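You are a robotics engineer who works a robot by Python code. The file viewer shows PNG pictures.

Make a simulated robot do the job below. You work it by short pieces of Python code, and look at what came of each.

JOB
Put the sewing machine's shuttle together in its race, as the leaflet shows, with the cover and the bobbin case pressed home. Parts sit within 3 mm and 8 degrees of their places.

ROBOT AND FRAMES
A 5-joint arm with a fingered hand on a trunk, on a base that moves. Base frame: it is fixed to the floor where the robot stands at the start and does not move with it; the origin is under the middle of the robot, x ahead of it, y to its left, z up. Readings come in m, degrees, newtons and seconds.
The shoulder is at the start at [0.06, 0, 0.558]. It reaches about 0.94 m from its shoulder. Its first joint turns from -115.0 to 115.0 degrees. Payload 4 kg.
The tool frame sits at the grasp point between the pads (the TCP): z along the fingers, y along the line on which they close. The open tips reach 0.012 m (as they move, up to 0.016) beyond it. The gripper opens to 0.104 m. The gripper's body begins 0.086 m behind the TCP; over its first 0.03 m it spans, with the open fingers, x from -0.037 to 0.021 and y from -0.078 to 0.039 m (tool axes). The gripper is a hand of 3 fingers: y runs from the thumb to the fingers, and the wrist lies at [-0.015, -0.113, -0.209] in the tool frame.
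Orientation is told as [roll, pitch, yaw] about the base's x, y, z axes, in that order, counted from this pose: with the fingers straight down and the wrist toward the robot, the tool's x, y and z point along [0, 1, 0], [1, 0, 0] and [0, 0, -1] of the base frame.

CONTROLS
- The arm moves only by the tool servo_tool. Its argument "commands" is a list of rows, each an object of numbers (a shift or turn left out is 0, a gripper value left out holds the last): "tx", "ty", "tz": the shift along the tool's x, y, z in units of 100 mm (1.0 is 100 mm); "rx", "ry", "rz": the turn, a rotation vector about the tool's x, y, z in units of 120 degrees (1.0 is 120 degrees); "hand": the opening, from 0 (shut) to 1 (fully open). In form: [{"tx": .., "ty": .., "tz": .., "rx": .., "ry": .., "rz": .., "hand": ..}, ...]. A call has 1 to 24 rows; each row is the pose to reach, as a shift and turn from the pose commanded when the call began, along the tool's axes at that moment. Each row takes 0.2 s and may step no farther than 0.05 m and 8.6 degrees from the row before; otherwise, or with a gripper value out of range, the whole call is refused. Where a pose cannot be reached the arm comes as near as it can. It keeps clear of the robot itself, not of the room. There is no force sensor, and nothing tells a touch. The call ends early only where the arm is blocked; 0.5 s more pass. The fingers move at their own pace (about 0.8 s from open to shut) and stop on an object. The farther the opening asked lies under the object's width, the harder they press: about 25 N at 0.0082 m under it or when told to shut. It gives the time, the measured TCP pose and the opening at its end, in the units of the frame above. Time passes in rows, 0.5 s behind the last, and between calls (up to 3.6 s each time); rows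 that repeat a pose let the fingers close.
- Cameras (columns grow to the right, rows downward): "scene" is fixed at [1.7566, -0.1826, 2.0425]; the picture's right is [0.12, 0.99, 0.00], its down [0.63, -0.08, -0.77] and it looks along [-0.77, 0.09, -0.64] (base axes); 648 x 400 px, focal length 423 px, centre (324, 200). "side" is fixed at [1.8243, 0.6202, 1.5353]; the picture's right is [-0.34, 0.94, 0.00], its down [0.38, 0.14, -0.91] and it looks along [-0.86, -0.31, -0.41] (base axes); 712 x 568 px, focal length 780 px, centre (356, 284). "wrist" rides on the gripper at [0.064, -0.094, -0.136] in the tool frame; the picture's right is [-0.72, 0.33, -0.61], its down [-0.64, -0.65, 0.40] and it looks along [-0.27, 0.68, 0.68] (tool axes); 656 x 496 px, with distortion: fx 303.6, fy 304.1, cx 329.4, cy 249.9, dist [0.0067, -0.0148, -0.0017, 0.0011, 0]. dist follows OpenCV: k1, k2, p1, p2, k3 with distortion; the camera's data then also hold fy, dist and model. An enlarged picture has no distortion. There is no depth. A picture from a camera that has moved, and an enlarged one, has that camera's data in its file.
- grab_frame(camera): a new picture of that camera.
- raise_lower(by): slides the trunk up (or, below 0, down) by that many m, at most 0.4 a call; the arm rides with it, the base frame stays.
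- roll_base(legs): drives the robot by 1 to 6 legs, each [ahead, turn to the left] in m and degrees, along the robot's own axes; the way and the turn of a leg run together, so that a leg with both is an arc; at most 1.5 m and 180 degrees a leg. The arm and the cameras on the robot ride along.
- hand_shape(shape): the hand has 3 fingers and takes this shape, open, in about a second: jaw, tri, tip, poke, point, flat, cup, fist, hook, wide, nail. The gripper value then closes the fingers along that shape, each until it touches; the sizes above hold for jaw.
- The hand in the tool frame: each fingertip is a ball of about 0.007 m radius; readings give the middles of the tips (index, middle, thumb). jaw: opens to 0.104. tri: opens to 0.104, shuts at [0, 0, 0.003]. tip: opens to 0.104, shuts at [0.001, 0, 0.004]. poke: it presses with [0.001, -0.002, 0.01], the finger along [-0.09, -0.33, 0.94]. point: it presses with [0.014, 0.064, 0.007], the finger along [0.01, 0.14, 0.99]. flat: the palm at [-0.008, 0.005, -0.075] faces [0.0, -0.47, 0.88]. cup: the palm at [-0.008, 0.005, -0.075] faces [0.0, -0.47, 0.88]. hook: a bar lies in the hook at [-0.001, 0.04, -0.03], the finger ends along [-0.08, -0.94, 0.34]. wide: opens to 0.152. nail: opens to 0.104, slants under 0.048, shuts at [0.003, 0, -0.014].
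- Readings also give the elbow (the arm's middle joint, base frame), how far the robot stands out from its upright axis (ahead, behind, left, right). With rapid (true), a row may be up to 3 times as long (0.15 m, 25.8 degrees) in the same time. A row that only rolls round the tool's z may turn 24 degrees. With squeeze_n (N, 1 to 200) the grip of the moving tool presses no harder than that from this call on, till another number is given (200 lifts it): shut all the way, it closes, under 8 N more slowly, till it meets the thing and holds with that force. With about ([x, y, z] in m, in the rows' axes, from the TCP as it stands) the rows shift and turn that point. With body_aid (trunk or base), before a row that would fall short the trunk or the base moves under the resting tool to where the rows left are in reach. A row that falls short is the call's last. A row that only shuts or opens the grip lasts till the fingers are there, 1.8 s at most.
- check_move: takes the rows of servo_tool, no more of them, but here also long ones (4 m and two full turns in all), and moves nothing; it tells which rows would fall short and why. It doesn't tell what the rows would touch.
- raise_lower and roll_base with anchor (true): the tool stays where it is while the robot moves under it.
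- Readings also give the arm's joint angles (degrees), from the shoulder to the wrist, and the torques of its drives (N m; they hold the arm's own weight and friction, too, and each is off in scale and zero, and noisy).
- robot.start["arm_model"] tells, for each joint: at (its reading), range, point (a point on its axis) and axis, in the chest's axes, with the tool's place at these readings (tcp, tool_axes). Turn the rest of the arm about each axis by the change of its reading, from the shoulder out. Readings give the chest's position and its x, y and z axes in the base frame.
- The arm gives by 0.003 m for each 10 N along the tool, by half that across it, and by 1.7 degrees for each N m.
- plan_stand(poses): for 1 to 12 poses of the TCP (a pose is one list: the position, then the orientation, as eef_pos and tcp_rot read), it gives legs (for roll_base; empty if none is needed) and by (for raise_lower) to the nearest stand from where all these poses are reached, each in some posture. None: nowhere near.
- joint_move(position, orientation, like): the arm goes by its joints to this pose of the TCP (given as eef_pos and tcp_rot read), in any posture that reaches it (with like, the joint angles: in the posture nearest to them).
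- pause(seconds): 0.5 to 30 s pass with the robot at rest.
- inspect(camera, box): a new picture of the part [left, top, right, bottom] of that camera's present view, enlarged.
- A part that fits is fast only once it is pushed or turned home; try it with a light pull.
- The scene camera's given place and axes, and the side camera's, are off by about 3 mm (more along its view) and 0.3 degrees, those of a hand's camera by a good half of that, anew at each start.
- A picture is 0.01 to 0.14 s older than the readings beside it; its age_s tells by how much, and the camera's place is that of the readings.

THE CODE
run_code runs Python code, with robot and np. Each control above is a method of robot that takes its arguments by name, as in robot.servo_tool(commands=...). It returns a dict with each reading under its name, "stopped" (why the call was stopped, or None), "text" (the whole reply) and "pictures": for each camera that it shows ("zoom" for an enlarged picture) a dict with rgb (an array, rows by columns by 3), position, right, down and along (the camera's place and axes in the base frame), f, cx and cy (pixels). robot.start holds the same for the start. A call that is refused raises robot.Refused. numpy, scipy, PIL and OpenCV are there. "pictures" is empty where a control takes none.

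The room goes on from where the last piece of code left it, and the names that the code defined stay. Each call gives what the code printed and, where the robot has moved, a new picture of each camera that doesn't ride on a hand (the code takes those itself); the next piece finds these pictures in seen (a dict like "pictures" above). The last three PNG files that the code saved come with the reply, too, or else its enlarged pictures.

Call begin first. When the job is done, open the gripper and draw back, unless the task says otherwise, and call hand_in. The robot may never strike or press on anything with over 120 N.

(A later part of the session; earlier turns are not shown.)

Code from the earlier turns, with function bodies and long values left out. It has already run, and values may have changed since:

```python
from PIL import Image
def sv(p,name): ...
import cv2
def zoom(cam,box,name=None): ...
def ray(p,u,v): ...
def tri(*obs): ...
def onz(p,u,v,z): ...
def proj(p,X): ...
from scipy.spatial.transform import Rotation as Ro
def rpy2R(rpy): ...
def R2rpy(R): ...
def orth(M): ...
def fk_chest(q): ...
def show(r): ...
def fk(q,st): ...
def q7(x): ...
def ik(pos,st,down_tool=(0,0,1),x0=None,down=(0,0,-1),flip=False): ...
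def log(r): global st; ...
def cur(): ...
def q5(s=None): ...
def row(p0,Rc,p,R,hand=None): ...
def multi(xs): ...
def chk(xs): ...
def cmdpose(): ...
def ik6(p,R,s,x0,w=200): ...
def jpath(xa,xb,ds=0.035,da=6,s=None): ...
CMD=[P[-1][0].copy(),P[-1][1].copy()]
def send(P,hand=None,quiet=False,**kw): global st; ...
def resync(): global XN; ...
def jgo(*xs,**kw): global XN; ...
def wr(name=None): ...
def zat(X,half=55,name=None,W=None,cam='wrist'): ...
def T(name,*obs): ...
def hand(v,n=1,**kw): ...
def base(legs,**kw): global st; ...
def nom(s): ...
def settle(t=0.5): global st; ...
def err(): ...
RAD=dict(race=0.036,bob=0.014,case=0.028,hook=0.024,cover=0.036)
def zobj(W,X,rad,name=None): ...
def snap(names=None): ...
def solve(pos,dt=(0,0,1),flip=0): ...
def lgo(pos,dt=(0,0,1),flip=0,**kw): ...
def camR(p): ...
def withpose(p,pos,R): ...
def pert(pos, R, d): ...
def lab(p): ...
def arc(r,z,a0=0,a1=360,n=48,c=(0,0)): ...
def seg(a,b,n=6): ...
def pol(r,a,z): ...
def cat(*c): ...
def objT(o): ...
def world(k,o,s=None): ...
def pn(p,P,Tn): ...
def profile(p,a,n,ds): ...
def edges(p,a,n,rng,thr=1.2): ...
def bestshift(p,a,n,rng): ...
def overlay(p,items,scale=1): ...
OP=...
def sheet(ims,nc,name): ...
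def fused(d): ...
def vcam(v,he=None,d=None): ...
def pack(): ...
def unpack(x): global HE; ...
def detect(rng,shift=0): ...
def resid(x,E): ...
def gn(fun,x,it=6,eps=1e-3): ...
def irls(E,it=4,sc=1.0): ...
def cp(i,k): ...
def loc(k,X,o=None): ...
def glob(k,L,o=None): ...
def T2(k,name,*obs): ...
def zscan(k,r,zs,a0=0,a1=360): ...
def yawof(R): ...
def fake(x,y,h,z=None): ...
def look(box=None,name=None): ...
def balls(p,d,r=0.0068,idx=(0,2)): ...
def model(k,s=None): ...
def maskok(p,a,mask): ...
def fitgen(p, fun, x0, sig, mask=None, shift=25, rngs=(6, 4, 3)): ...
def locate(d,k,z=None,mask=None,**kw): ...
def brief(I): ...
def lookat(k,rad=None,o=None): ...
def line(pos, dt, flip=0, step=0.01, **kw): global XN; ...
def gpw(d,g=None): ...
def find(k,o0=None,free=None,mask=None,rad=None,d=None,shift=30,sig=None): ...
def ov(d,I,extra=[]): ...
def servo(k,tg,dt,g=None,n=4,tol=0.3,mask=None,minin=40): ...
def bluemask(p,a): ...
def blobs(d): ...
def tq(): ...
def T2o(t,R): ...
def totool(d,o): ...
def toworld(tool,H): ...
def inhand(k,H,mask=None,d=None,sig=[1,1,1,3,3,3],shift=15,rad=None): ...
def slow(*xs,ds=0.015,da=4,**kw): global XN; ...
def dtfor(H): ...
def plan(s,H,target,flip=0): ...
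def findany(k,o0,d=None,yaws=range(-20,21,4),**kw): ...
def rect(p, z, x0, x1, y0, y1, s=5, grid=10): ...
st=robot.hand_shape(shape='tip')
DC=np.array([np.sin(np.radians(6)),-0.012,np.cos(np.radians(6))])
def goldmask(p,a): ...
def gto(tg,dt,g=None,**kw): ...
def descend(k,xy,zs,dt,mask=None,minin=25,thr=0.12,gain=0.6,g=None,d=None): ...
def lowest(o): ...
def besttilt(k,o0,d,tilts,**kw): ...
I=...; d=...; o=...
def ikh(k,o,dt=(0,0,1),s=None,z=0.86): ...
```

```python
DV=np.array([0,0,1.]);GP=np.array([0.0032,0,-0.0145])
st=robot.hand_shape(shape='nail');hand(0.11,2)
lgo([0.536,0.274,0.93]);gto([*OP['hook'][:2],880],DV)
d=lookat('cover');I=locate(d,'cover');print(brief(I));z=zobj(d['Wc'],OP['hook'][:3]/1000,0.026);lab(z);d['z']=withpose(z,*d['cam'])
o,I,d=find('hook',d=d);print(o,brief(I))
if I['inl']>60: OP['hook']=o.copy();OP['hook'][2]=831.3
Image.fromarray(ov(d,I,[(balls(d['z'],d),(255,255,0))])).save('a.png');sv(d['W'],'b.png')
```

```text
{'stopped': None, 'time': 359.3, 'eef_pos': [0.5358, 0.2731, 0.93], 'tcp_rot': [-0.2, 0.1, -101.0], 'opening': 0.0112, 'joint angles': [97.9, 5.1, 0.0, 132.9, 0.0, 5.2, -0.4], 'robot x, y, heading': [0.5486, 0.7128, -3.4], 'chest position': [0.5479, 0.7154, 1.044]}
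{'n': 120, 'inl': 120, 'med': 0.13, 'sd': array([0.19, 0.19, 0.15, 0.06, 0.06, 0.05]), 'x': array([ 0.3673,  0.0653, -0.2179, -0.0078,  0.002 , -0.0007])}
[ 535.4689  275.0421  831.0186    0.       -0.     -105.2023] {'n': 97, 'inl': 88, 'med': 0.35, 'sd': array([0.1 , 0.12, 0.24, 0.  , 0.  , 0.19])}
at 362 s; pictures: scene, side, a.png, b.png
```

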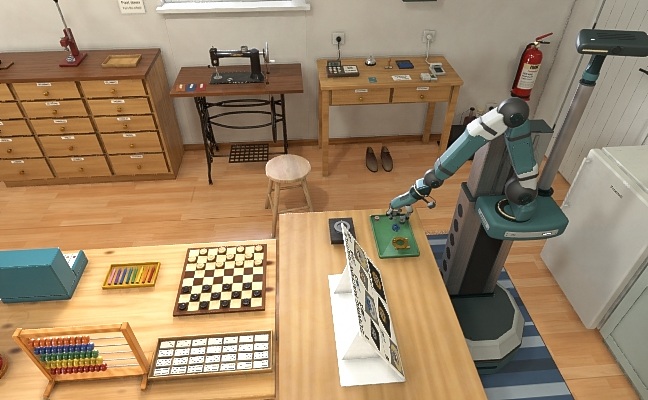

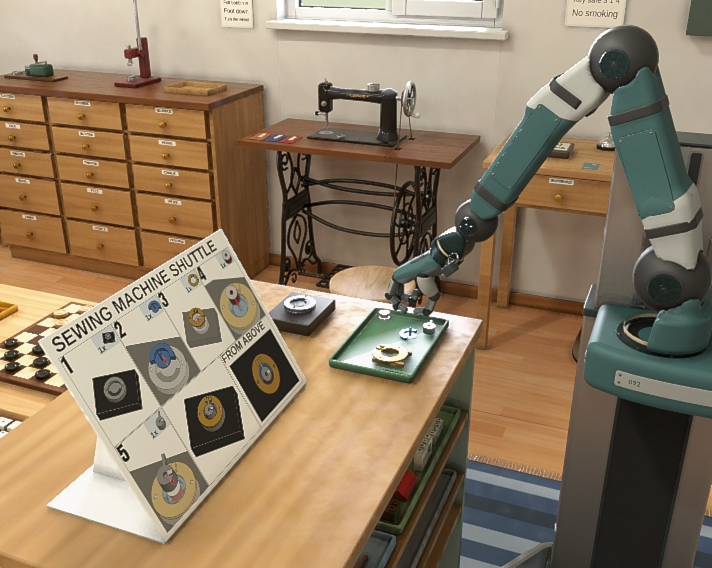

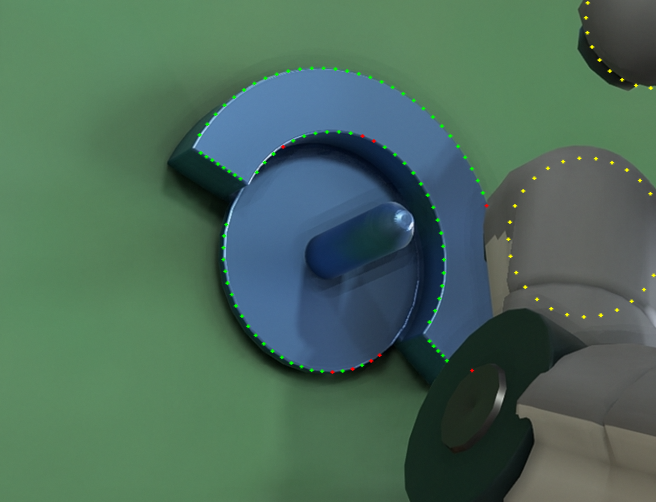

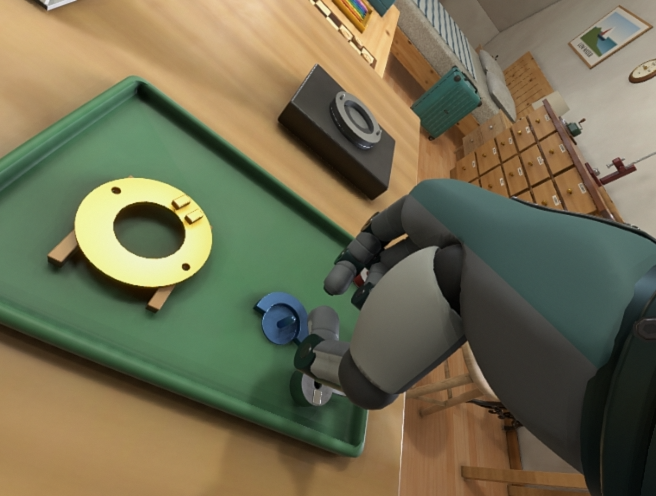

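```python
xy=OP['hook'][:2]
d,I=descend('hook',xy,[860,850,845,842,840.3,839.5],DV,minin=25)
print(st['fingertips'])
Image.fromarray(ov(d,I,[(balls(d['z'],d),(255,255,0))])).save('a.png');zat(OP['hook'][:3]/1000+[0,0,0.008],22,'b.png',cam='side')
```

```text
860 [535.05 274.1  860.3 ] 84 81 0.37 [  0.05 -11.47  -4.67  -0.66   0.08]
850 [535.69 274.35 850.7 ] 85 81 0.37 [  0.08 -11.47  -4.54  -0.66   0.08]
845 [534.82 275.58 844.3 ] 87 80 0.3 [  0.02 -11.59  -4.45  -0.65   0.07]
842 [535.9  275.3  841.55] 91 75 0.43 [  0.05 -11.73  -4.35  -0.65   0.07]
840.3 [535.85 275.29 840.42] 97 80 0.35 [  0.06 -11.77  -4.25  -0.65   0.07]
839.5 [535.82 275.24 839.46] 89 75 0.39 [  0.08 -11.42  -4.16  -0.57   0.06]
[[0.003, 0.0128, -0.0144], [-0.0093, -0.0038, -0.0474], [0.0015, -0.0136, -0.0151]]
at 371 s; pictures: scene, side, a.png, b.png
```

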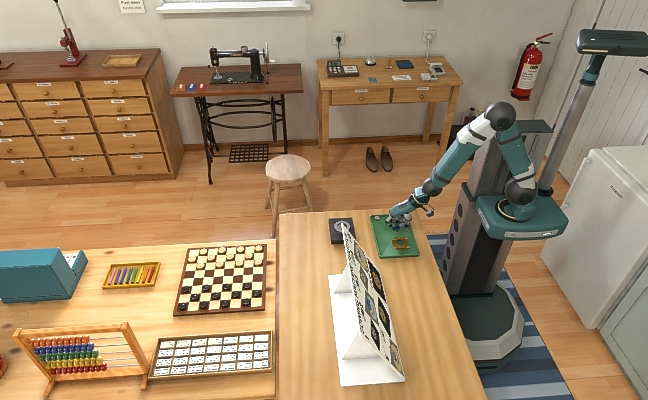

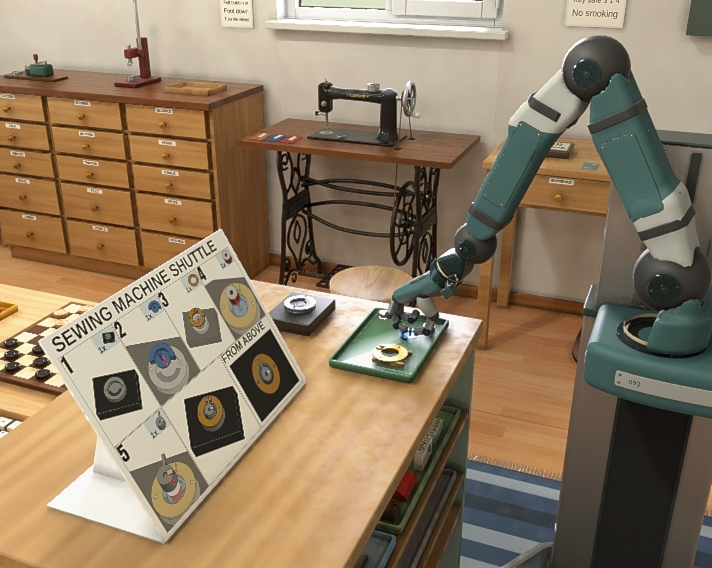

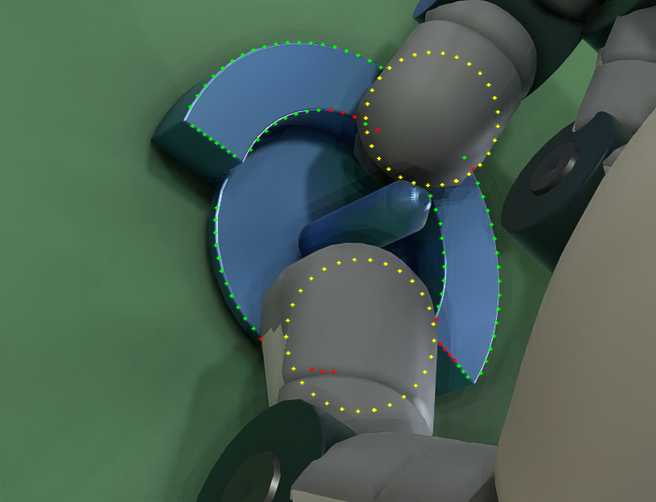

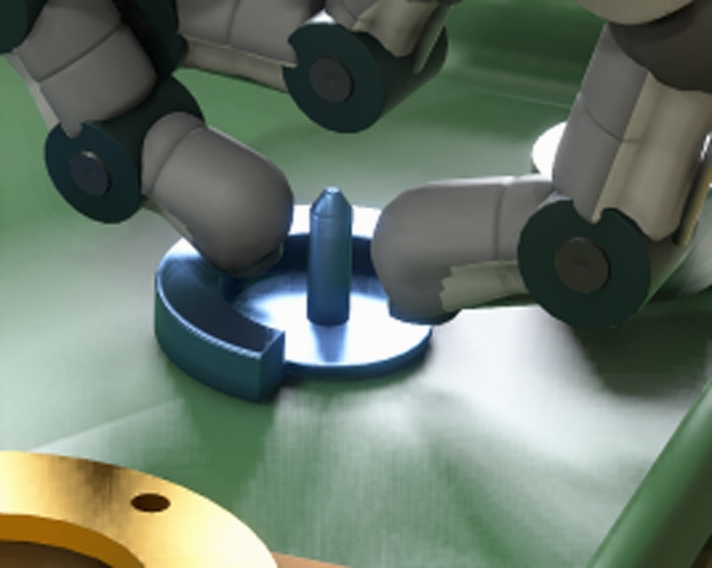

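```python
line(CMD[0]+[0,0,0.0003],DV)
hand(0.015,2,squeeze_n=8);settle(1.5);print(st['opening'],st['fingertips'],tq())
d=lookat('hook');o,I,d=find('hook',d=d,sig=[3,3,1,5,5,10],mask=bluemask);print(o-OP['hook'],I['n'],I['inl']);H=totool(d,o);ims=[ov(d,I)]
s1=zat(OP['hook'][:3]/1000+[0,0,0.008],22,cam='side')
if 0.0015<st['opening'] and np.abs(o-OP['hook'])[:2].max()<3:
    line(CMD[0]+[0,0,0.006],DV,step=0.002)
    H,o,I,d=inhand('hook',H,bluemask);settle(4);H,o,I,d=inhand('hook',H,bluemask);ims.append(ov(d,I));print(st['fingertips'])
sheet(ims,2,'a.png');s2=zat(OP['hook'][:3]/1000+[0,0,0.008],22,cam='side');sheet([s1['rgb'],s2['rgb']],2,'b.png')
```

```text
0.0013 [[0.0034, 0.0053, -0.0142], [-0.0096, -0.0034, -0.0576], [0.0036, -0.0088, -0.0156]] [  0.   -11.44  -4.05  -0.56   0.07]
[ 0.8807  1.2122  0.2621  2.9661 -0.5369 -1.6938] 71 64
at 374 s; pictures: scene, side, a.png, b.png
```

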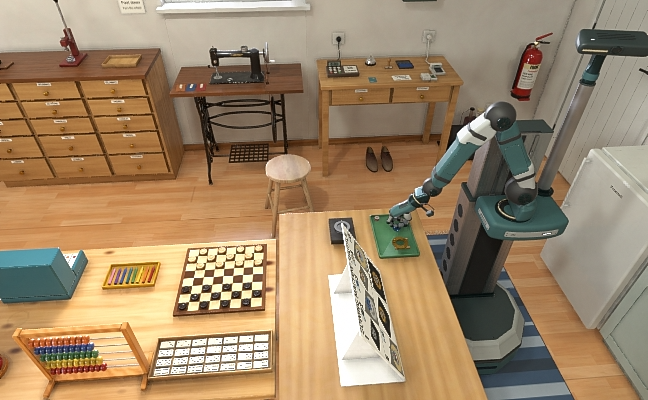

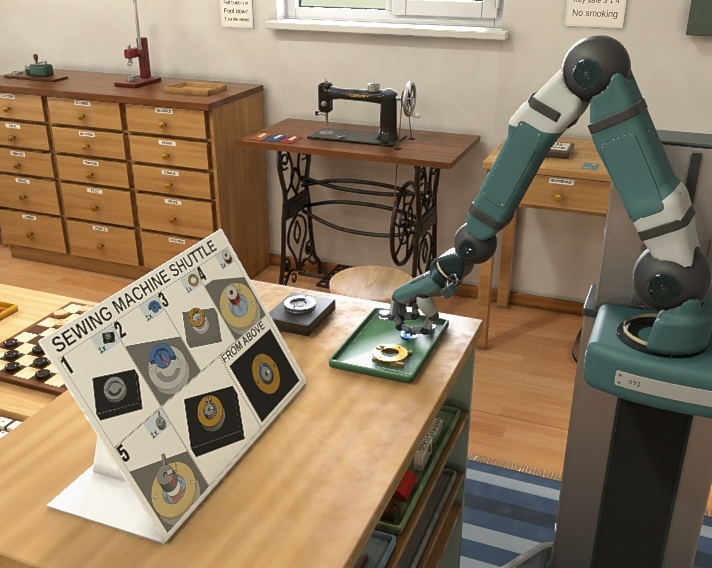

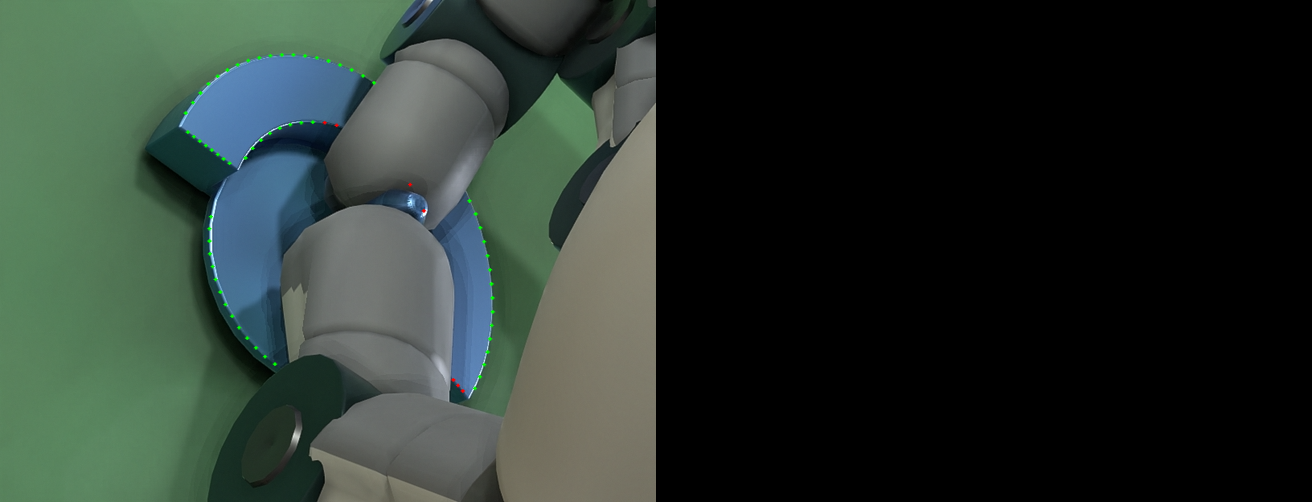

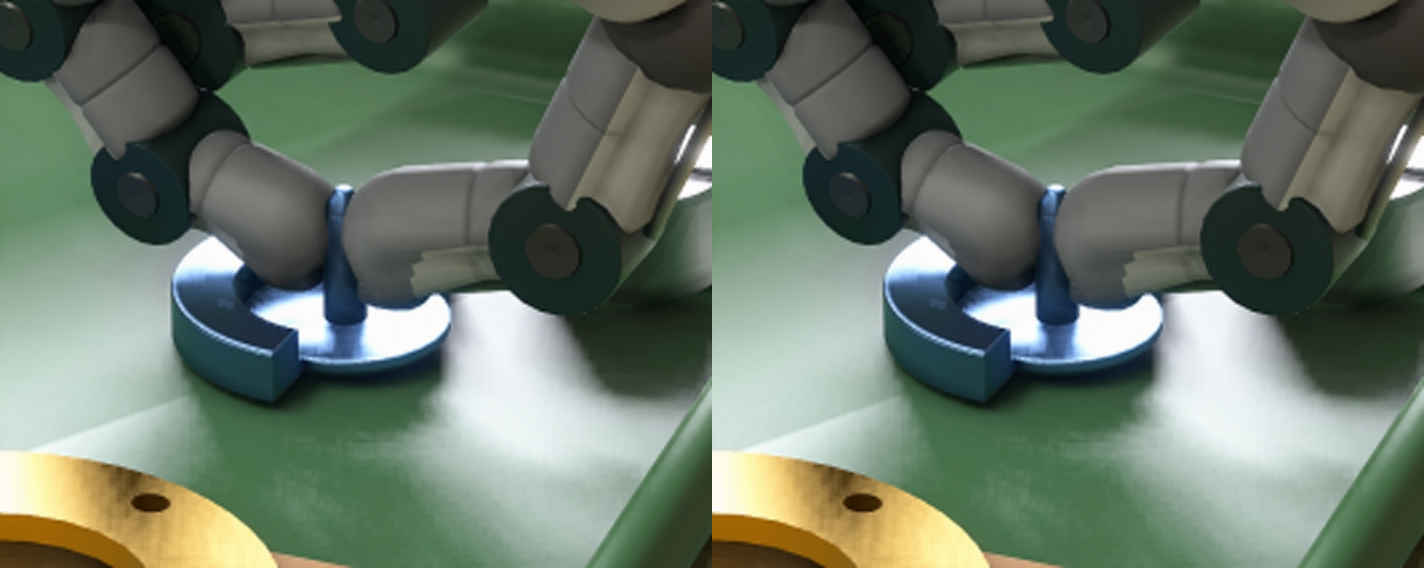

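```python
line(CMD[0]+[0,0,0.006],DV,step=0.002)
H,o,I,d=inhand('hook',H,bluemask,sig=[2,2,2,6,6,5]);ims=[ov(d,I)];settle(5);H,o,I,d=inhand('hook',H,bluemask);ims.append(ov(d,I));print(st['fingertips'],tq())
sheet(ims,2,'a.png');s2=zat(OP['hook'][:3]/1000+[0,0,0.012],22,'b.png',cam='side')
```

```text
world [ 535.74  276.35  837.84    4.85   -1.17 -106.83] shift [ 0.05 -0.42  0.26] turn [ 1.95  0.32 -0.06] 72 66 0.2 0.0008
world [ 535.72  276.87  837.69    4.59   -1.94 -106.17] shift [-0.07 -0.52  0.15] turn [-0.11  0.86 -0.63] 71 67 0.17 0.0003
[[0.0043, 0.0057, -0.0136], [-0.0093, -0.0021, -0.0591], [0.0025, -0.01, -0.015]] [  0.1  -11.7   -4.55  -0.68   0.08]
at 381 s; pictures: scene, side, a.png, b.png
```

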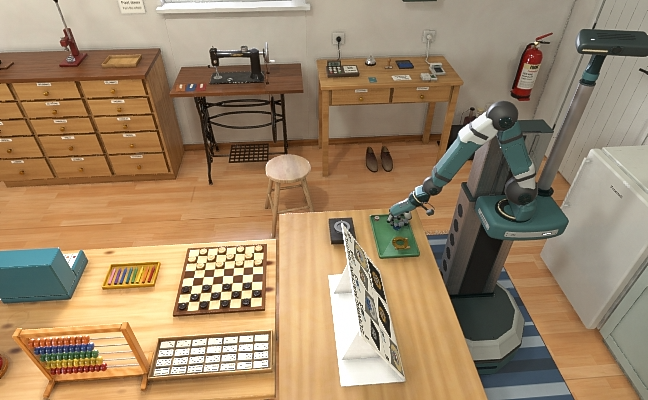

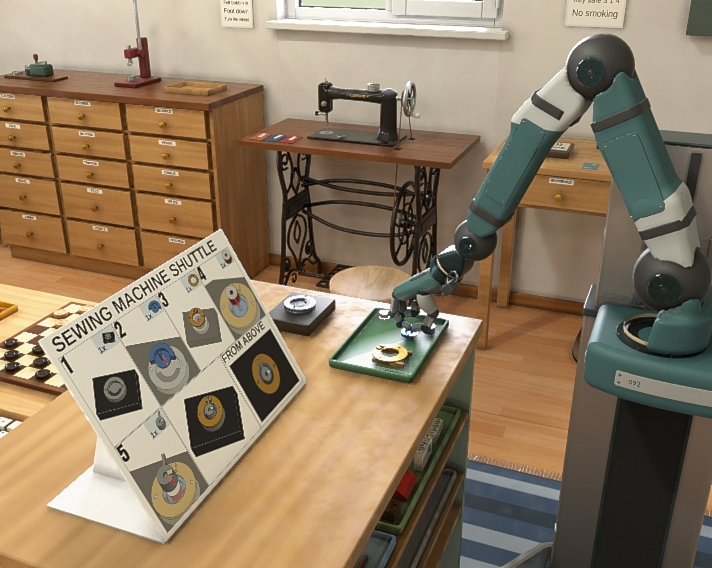

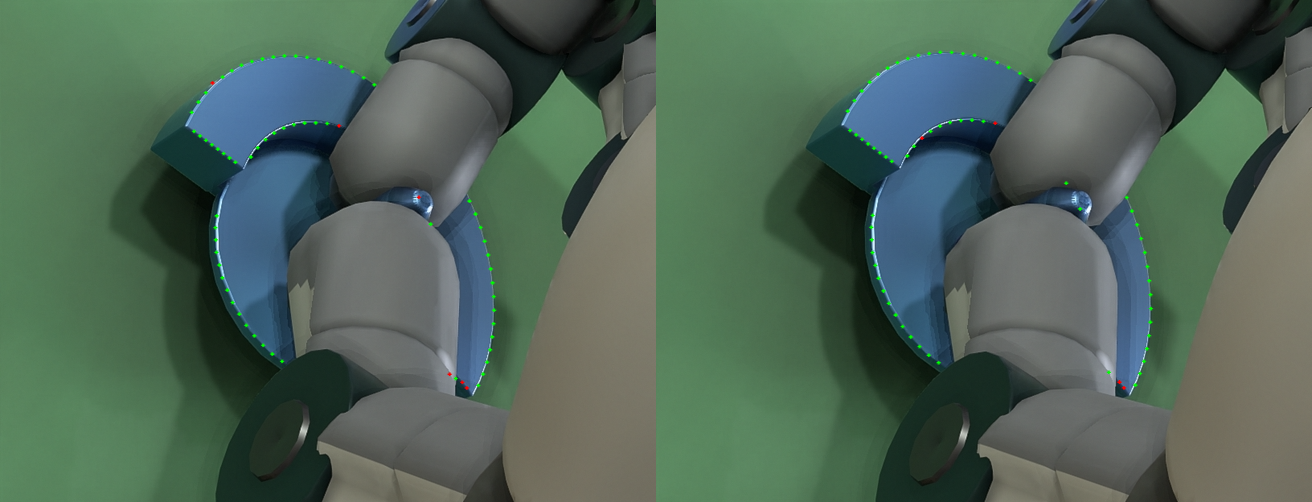

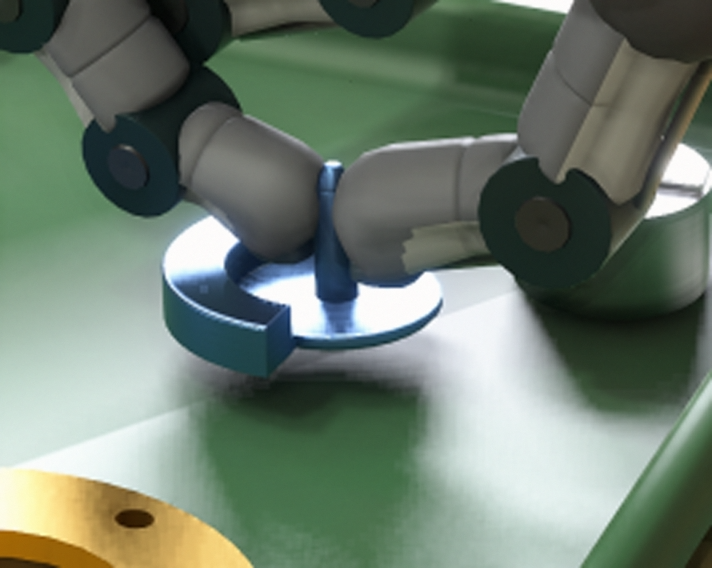

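```python
for i in range(4):
    settle(4);H,o,I,d=inhand('hook',H,bluemask);print('   ',st['fingertips'],(H[0]*1000).round(2))
Image.fromarray(ov(d,I)).save('a.png')
```

```text
world [ 535.81  276.83  837.7     4.6    -1.98 -106.81] shift [ 0.04  0.04 -0.01] turn [ 0.03 -0.02  0.64] 75 69 0.19 0.0004
    [[0.0043, 0.0057, -0.0136], [-0.0093, -0.0021, -0.0591], [0.0025, -0.01, -0.015]] [ 3.51 -3.09 -6.64]
world [ 536.27  276.53  837.7     4.32   -2.47 -107.1 ] shift [0.51 0.2  0.  ] turn [-0.17  0.51  0.32] 65 61 0.17 0.0007
    [[0.0043, 0.0057, -0.0136], [-0.0093, -0.0021, -0.0591], [0.0019, -0.01, -0.0147]] [ 4.03 -2.89 -6.64]
world [ 535.99  276.41  837.53    4.51   -2.64 -108.09] shift [-0.19  0.17  0.17] turn [0.25 0.05 0.98] 72 68 0.19 0.0001
    [[0.0043, 0.0057, -0.0136], [-0.0093, -0.0021, -0.0591], [0.0019, -0.01, -0.0147]] [ 3.83 -2.72 -6.46]
world [ 536.03  276.39  837.48    4.46   -2.62 -108.18] shift [-0.02  0.02  0.05] turn [-0.05 -0.02  0.09] 72 67 0.17 0.0001
    [[0.0043, 0.0057, -0.0136], [-0.0093, -0.0021, -0.0591], [0.0019, -0.01, -0.0147]] [ 3.81 -2.7  -6.42]
at 399 s; pictures: scene, side, a.png
```

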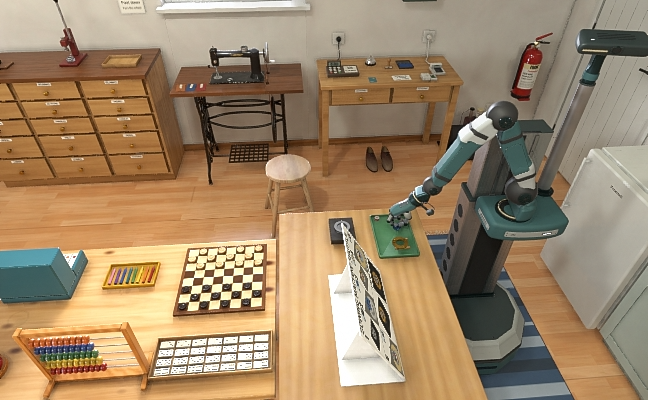

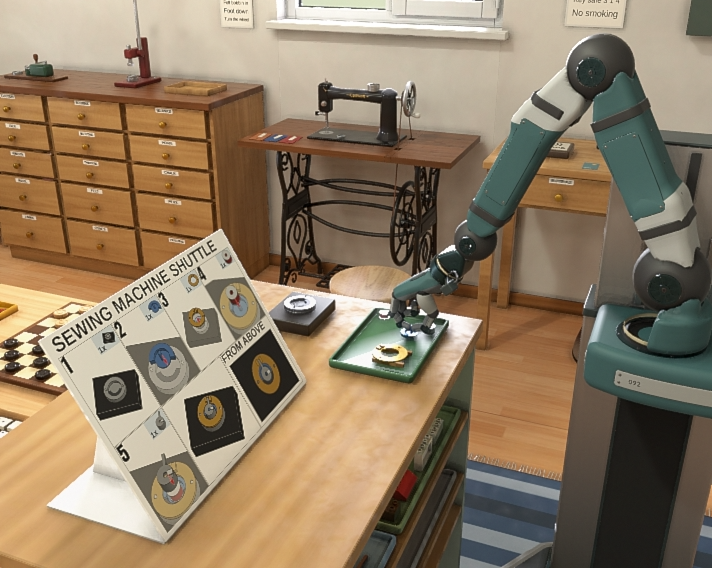

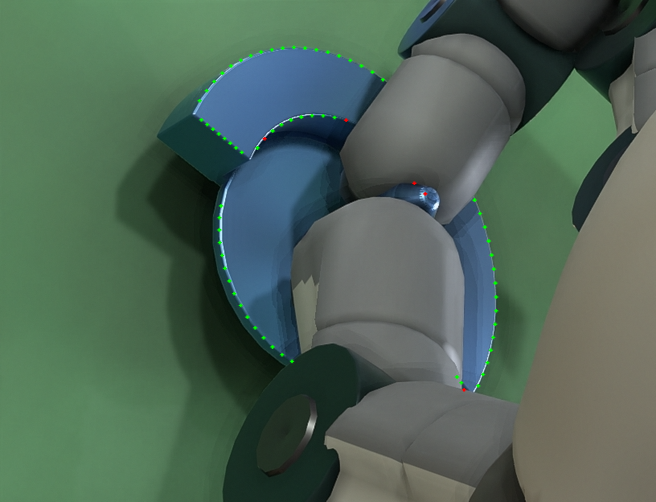

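```python
line(CMD[0]+[0,0,-0.0052],DV,step=0.002);hand(0.11,2,squeeze_n=200);line(CMD[0]+[0,0,0.004],DV,step=0.002)
o0=o.copy();o0[2:5]=[831.3,0,0]
o,I,d=find('hook',o0);print(o,I['n'],I['inl']);OP['hook']=o.copy();OP['hook'][2]=831.3
ims=[ov(d,I)]
if I['inl']>55:
    I=locate(d,'hook');d,I=descend('hook',OP['hook'][:2],[842,840.5,839.9],DV,minin=25,gain=0.7)
    ims.append(ov(d,I,[(balls(d['z'],d),(255,255,0))]))
sheet(ims,2,'a.png')
```

```text
[ 535.4669  275.4199  831.0539    0.       -0.     -109.6716] 88 84
842 [535.72 275.33 841.51] 93 76 0.35 [  0.06 -11.61  -4.35  -0.65   0.07]
840.5 [535.62 275.22 840.34] 91 75 0.34 [  0.09 -11.75  -4.25  -0.64   0.07]
839.9 [535.64 275.23 840.37] 88 78 0.32 [  0.19 -11.61  -4.28  -0.64   0.08]
at 406 s; pictures: scene, side, a.png
```

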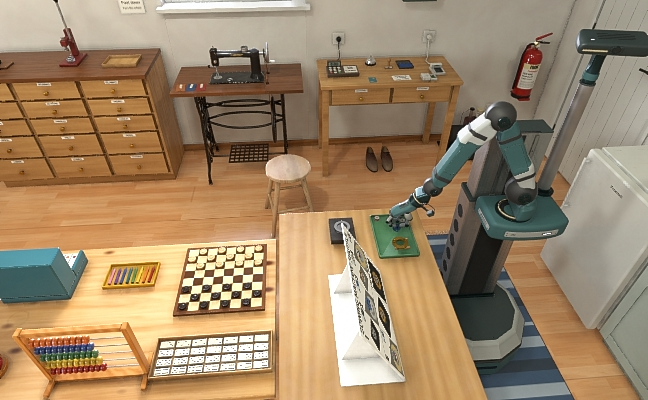

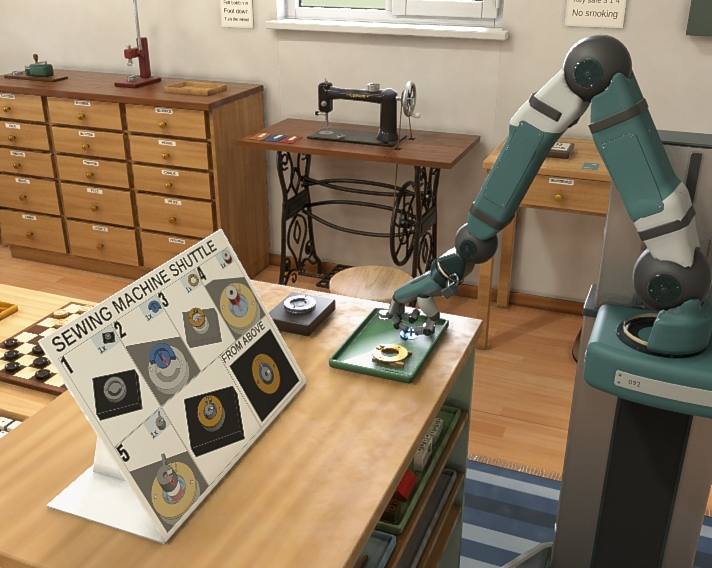

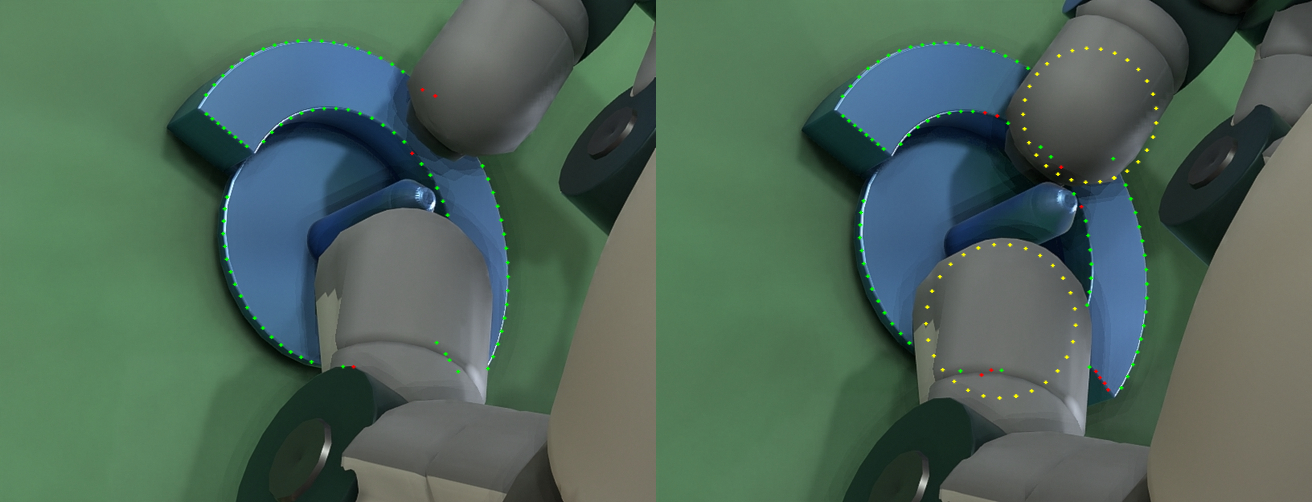

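```python
hand(0.025,2,squeeze_n=4);settle(1.0);print(st['opening'],st['fingertips'],tq())
d=lookat('hook');o,I,d=find('hook',d=d,sig=[3,3,1,5,5,10],mask=bluemask);print(o-OP['hook'],I['n'],I['inl']);H=totool(d,o)
line(CMD[0]+[0,0,0.006],DV,step=0.002)
for i in range(4):
    H,o,I,d=inhand('hook',H,bluemask,sig=[2,2,2,6,6,5]);print('   ',st['fingertips'],(H[0]*1000).round(2));settle(3)
Image.fromarray(ov(d,I)).save('a.png');s2=zat(OP['hook'][:3]/1000+[0,0,0.012],22,'b.png',cam='side')
```

```text
0.0019 [[0.004, 0.0072, -0.014], [-0.0087, -0.0041, -0.0511], [0.0021, -0.0096, -0.0144]] [  0.12 -11.65  -4.    -0.42   0.06]
[ 1.6675  1.251   0.0415 -0.0756 -0.7008  0.6802] 57 53
world [ 536.4   277.39  835.45    2.05    0.23 -109.65] shift [-0.51 -0.18  1.49] turn [ 1.84 -1.3   0.6 ] 45 35 0.67 0.0026
    [[0.0039, 0.0079, -0.0125], [-0.0091, -0.0046, -0.05], [0.0034, -0.01, -0.0151]] [ 2.59 -0.85 -3.57]
world [ 536.29  277.18  835.24    3.95    0.89 -111.19] shift [-0.06  0.23  0.21] turn [ 1.7  -1.1   1.53] 44 32 0.41 0.0031
    [[0.0039, 0.0079, -0.0125], [-0.0093, -0.0038, -0.0488], [0.0034, -0.01, -0.0151]] [ 2.53 -0.63 -3.36]
world [ 536.46  277.41  835.5     4.48   -0.15 -110.75] shift [ 0.12 -0.26 -0.26] turn [ 0.73  0.95 -0.41] 47 33 0.55 0.0031
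    [[0.0039, 0.0079, -0.0125], [-0.0093, -0.0038, -0.0488], [0.0034, -0.01, -0.0151]] [ 2.65 -0.89 -3.61]
world [ 537.2   278.41  836.65    7.69   -2.75 -110.43] shift [ 0.52 -1.13 -1.14] turn [ 3.67  1.93 -0.24] 70 67 0.18 0.0031
    [[0.0039, 0.0079, -0.0125], [-0.0093, -0.0038, -0.0488], [0.0034, -0.01, -0.0151]] [ 3.17 -2.02 -4.75]
at 425 s; pictures: scene, side, a.png, b.png
```

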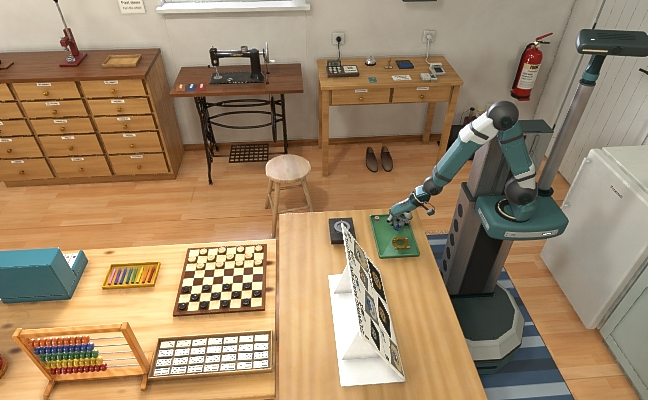

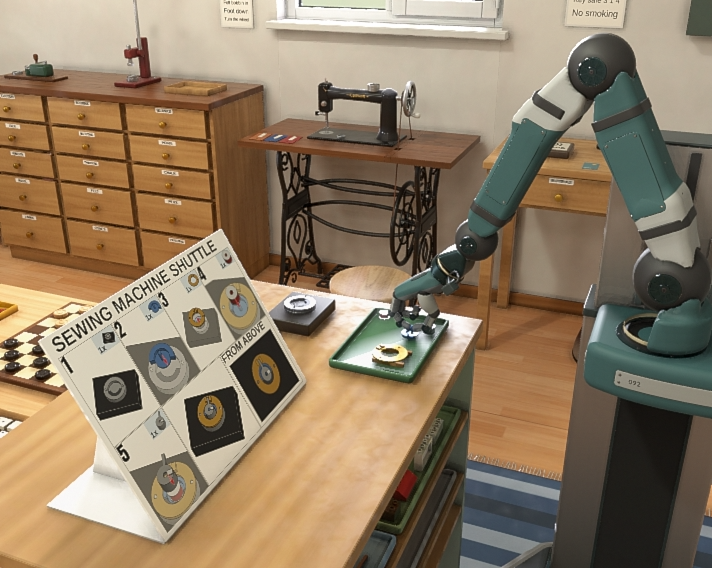

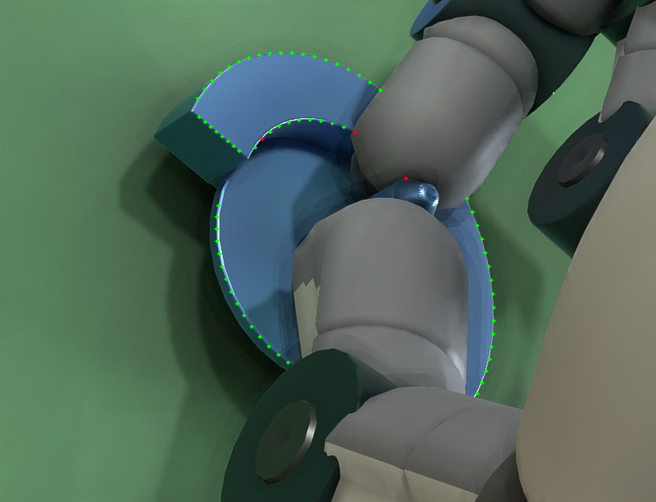

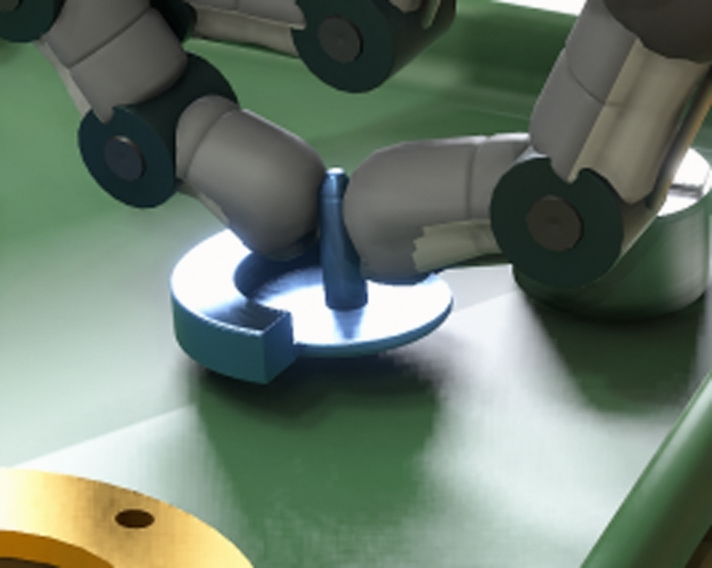

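```python
def inhand2(k,H,mask=None,d=None,spread=3,verbose=True):
    if d is None:
        d=look();o0=toworld(d['tool'],H);z=zobj(d['Wc'],o0[:3]/1000,RAD[k]+0.002);lab(z);d['z']=withpose(z,*d['cam'])
    best=None
    for rv in [(0,0,0)]+[tuple(s*spread*e) for e in np.eye(3) for s in (1,-1)]:
        Q=Ro.from_rotvec(np.radians(rv)).as_matrix();H1=(GP+Q@(H[0]-GP),Q@H[1])
        o,I,_=find(k,toworld(d['tool'],H1),mask=mask,d=d,sig=[1.5,1.5,1.5,5,5,5],shift=12)
        if best is None or I['inl']-I['med']>best[1]['inl']-best[1]['med']:best=(o,I)
        if I['inl']>0.9*I['n'] and I['inl']>58 and I['med']<0.3:break
    o,I=best;H2=totool(d,o)
    if verbose:print('world',o.round(2),'shift',((H2[0]-H[0])*1000).round(2),'turn',np.degrees(Ro.from_matrix(H2[1]@H[1].T).as_rotvec()).round(2),I['n'],I['inl'],I['med'],st['opening'])
    return H2,o,I,d
H,o,I,d=inhand2('hook',H,bluemask)
line(CMD[0]+[0,0,0.004],dtfor(H),step=0.002)
H,o,I,d=inhand2('hook',H,bluemask);settle(4);H,o,I,d=inhand2('hook',H,bluemask)
print([(H[1].T@(np.array(f)-H[0])*1000).round(1) for f in st['fingertips']])
cx,cy=st['chest position'][:2];hd=np.degrees(np.arctan2(st['chest axes'][0][1],st['chest axes'][0][0]))
for b in (0.1,0.14,0.18,0.22):
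    r=plan(fake(cx-b*np.cos(np.radians(hd)),cy-b*np.sin(np.radians(hd)),hd),H,OP['race']);print(b,r[0].round(1),round(r[3],2),r[4].round(1))
Image.fromarray(ov(d,I)).save('a.png');s2=zat(OP['hook'][:3]/1000+[0,0,0.014],22,'b.png',cam='side')
```

```text
world [ 537.28  278.5   836.77    7.71   -2.78 -110.41] shift [ 0.06 -0.1  -0.13] turn [ 0.02  0.03 -0.02] 71 68 0.16 0.0031
world [ 537.21  279.5   841.8     1.26   -1.66 -108.93] shift [ 0.22 -0.35 -0.05] turn [1.65 1.25 0.08] 70 67 0.21 0.0031
world [ 537.21  279.53  841.85    1.3    -1.62 -108.95] shift [-0.   -0.01 -0.02] turn [ 0.04 -0.06  0.01] 69 68 0.19 0.0031
[array([ 8.3,  2.5, 10.3]), array([ -6.9, -12. ,  43.5]), array([-9.1, -1. ,  8.7])]
0.1 [86.  42.4 93.1 -2.2 -3.5] 0.0 [532.2  43.6 859.2   0.    0.  -95.6]
0.14 [82.6 43.1 91.9 -1.6 -3.5] 0.0 [532.2  43.6 859.2   0.    0.  -92.2]
0.18 [79.3 44.  90.  -0.7 -3.5] 0.0 [532.2  43.6 859.2   0.    0.  -88.9]
0.22 [76.  45.3 87.5  0.5 -3.5] 0.0 [532.2  43.6 859.2   0.    0.  -85.7]
at 432 s; pictures: scene, side, a.png, b.png
```

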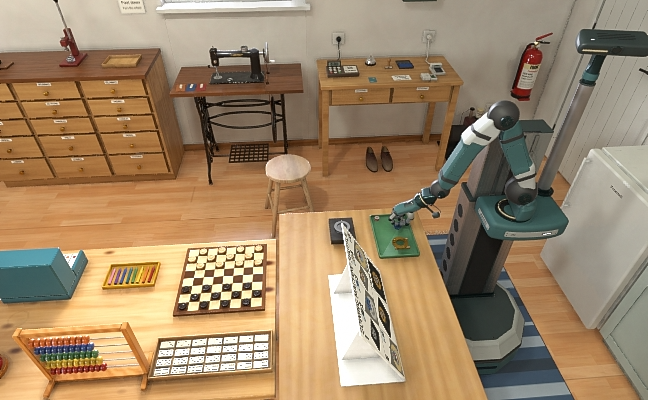

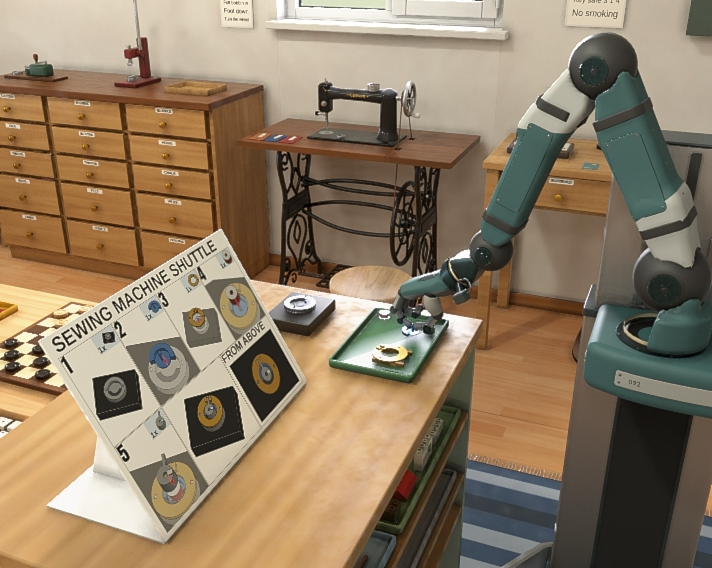

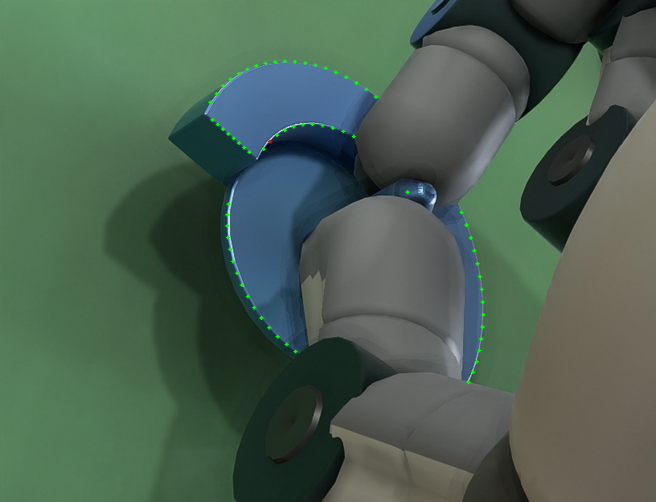

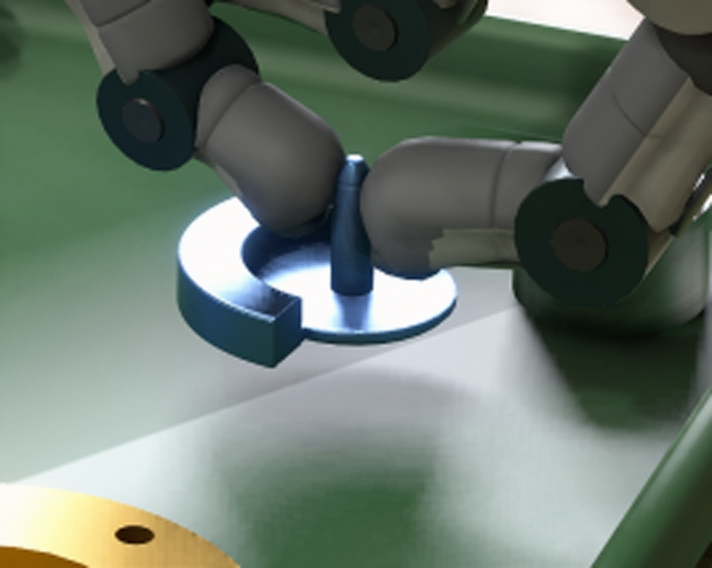

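```python
def oto(target,H,step=0.006,dt=None):
    dt=dtfor(H) if dt is None else dt
    return gto(target,dt,g=H[0],step=step)
oto([537,279,858],H,0.004);oto([655,215,858],H,0.008)
H,o,I,d=inhand2('hook',H,bluemask)
if I['inl']>40:
    base([[-0.135,0]]);resync()
    H,o,I,d=inhand2('hook',H,bluemask);print(plan(st,H,OP['race'])[4])
Image.fromarray(ov(d,I)).save('a.png')
```

```text
world [655.35 214.22 857.65   1.44  -0.97 -91.62] shift [-0.15  0.71  0.65] turn [ 1.31  1.13 -1.17] 70 66 0.16 0.0031
{'stopped': None, 'time': 438.9, 'eef_pos': [0.5176, 0.2188, 0.8553], 'tcp_rot': [-2.4, -9.7, -83.7], 'opening': 0.0031, 'joint angles': [83.1, 22.4, 0.0, 131.2, 0.0, -20.2, -3.3], 'robot x, y, heading': [0.4116, 0.7223, -3.2], 'chest position': [0.4119, 0.7229, 1.0422]}
[[0.9984, -0.057, 0.0005], [0.057, 0.9984, 0.0001], [-0.0005, 0.0, 1.0]] ['stands out: [0.286, 0.286, 0.326, 0.541]']
resync [0.5171 0.2198 0.8593] [ -2.4648  -9.5942 -83.7003] [ 83.0652  21.4474 131.1453 -19.246   -3.3122] 0.2747886612983874
world [519.88 222.1  862.64   1.73  -0.91 -91.52] shift [-0.01 -0.    0.06] turn [0.23 0.08 0.01] 68 63 0.17 0.0031
[532.2487  43.5934 859.152    0.       0.     -90.461 ]
at 439 s; pictures: scene, side, a.png
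```

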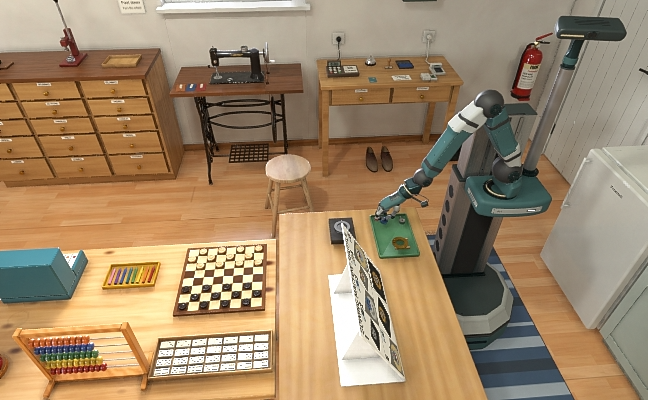

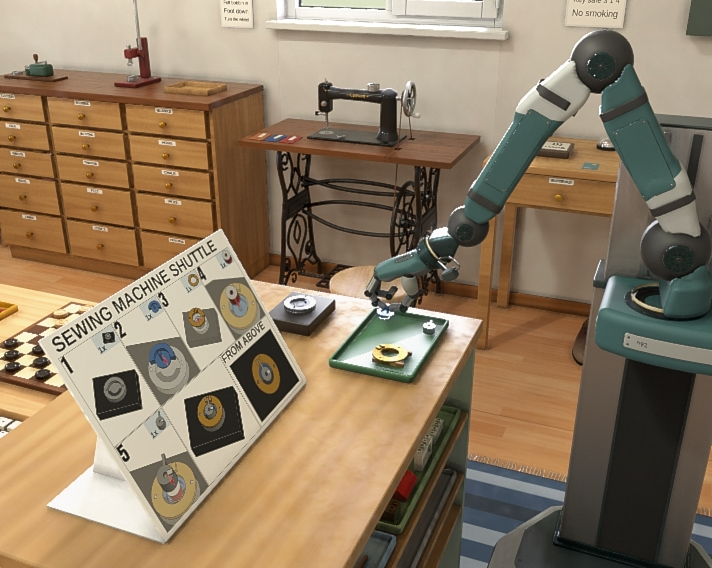

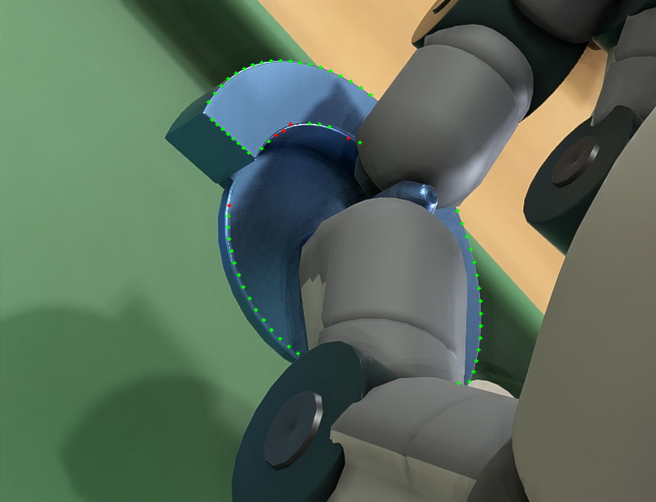

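```python
base([[0.022,0]]);resync()
oto([540,218,879],H,0.005);oto([532.2,44,879],H,0.009);oto([532.2,44,870],H,0.004)
def racemask(p,a):
    return ~bluemask(p,a)
def both(k,H,mask,rmask=None,ref='race',rad=0.036):
    d=lookat(ref,rad);I2=locate(d,ref,mask=rmask,shift=15);zr=d['z']
    o0=toworld(d['tool'],H);z=zobj(d['Wc'],o0[:3]/1000,RAD[k]+0.002);lab(z);d['z']=withpose(z,*d['cam'])
    H,o,I,d=inhand2(k,H,mask,d);print('   ref',I2['n'],I2['inl'],I2['med'],I2['x'].round(2),I2['sd'][:3],'tq',tq())
    d['zr']=zr;d['Ir']=I2
    return H,o,I,d
H,o,I,d=both('hook',H,bluemask,racemask)
def ov2(d,I): return [ov(d,I),overlay(d['zr'],[(d['Ir']['e'],(0,255,0)),(d['Ir']['bad'],(255,0,0))])]
sheet([cv2.resize(a,(656,500)) for a in ov2(d,I)],2,'a.png');zat(OP['race'][:3]/1000+[0,0,0.01],22,'b.png',cam='side')
```

```text
{'stopped': None, 'time': 440.4, 'eef_pos': [0.5397, 0.2187, 0.8591], 'tcp_rot': [-2.5, -9.6, -83.7], 'opening': 0.0031, 'joint angles': [83.1, 21.6, 0.0, 131.2, 0.0, -19.4, -3.3], 'robot x, y, heading': [0.4333, 0.7209, -3.5], 'chest position': [0.4353, 0.7225, 1.0422]}
[[0.9984, -0.0571, -0.0006], [0.0571, 0.9984, 0.0001], [0.0006, -0.0001, 1.0]] ['stands out: [0.286, 0.286, 0.326, 0.541]']
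resync [0.5388 0.2184 0.8643] [ -2.4728  -9.593  -83.7003] [ 83.2173  20.7138 130.9736 -18.3485  -3.3874] 0.27372831761335004
world [532.05  44.13 869.49   3.6   -0.55 -92.92] shift [ 0.35 -1.03 -0.15] turn [3.5  0.75 0.75] 56 48 0.29 0.0031
   ref 75 66 0.35 [ 0.81 -0.25  0.46  0.    0.01 -0.01] [0.18 0.19 0.22] tq [  0.04 -18.83  -6.59  -0.84   0.1 ]
at 447 s; pictures: scene, side, a.png, b.png
```

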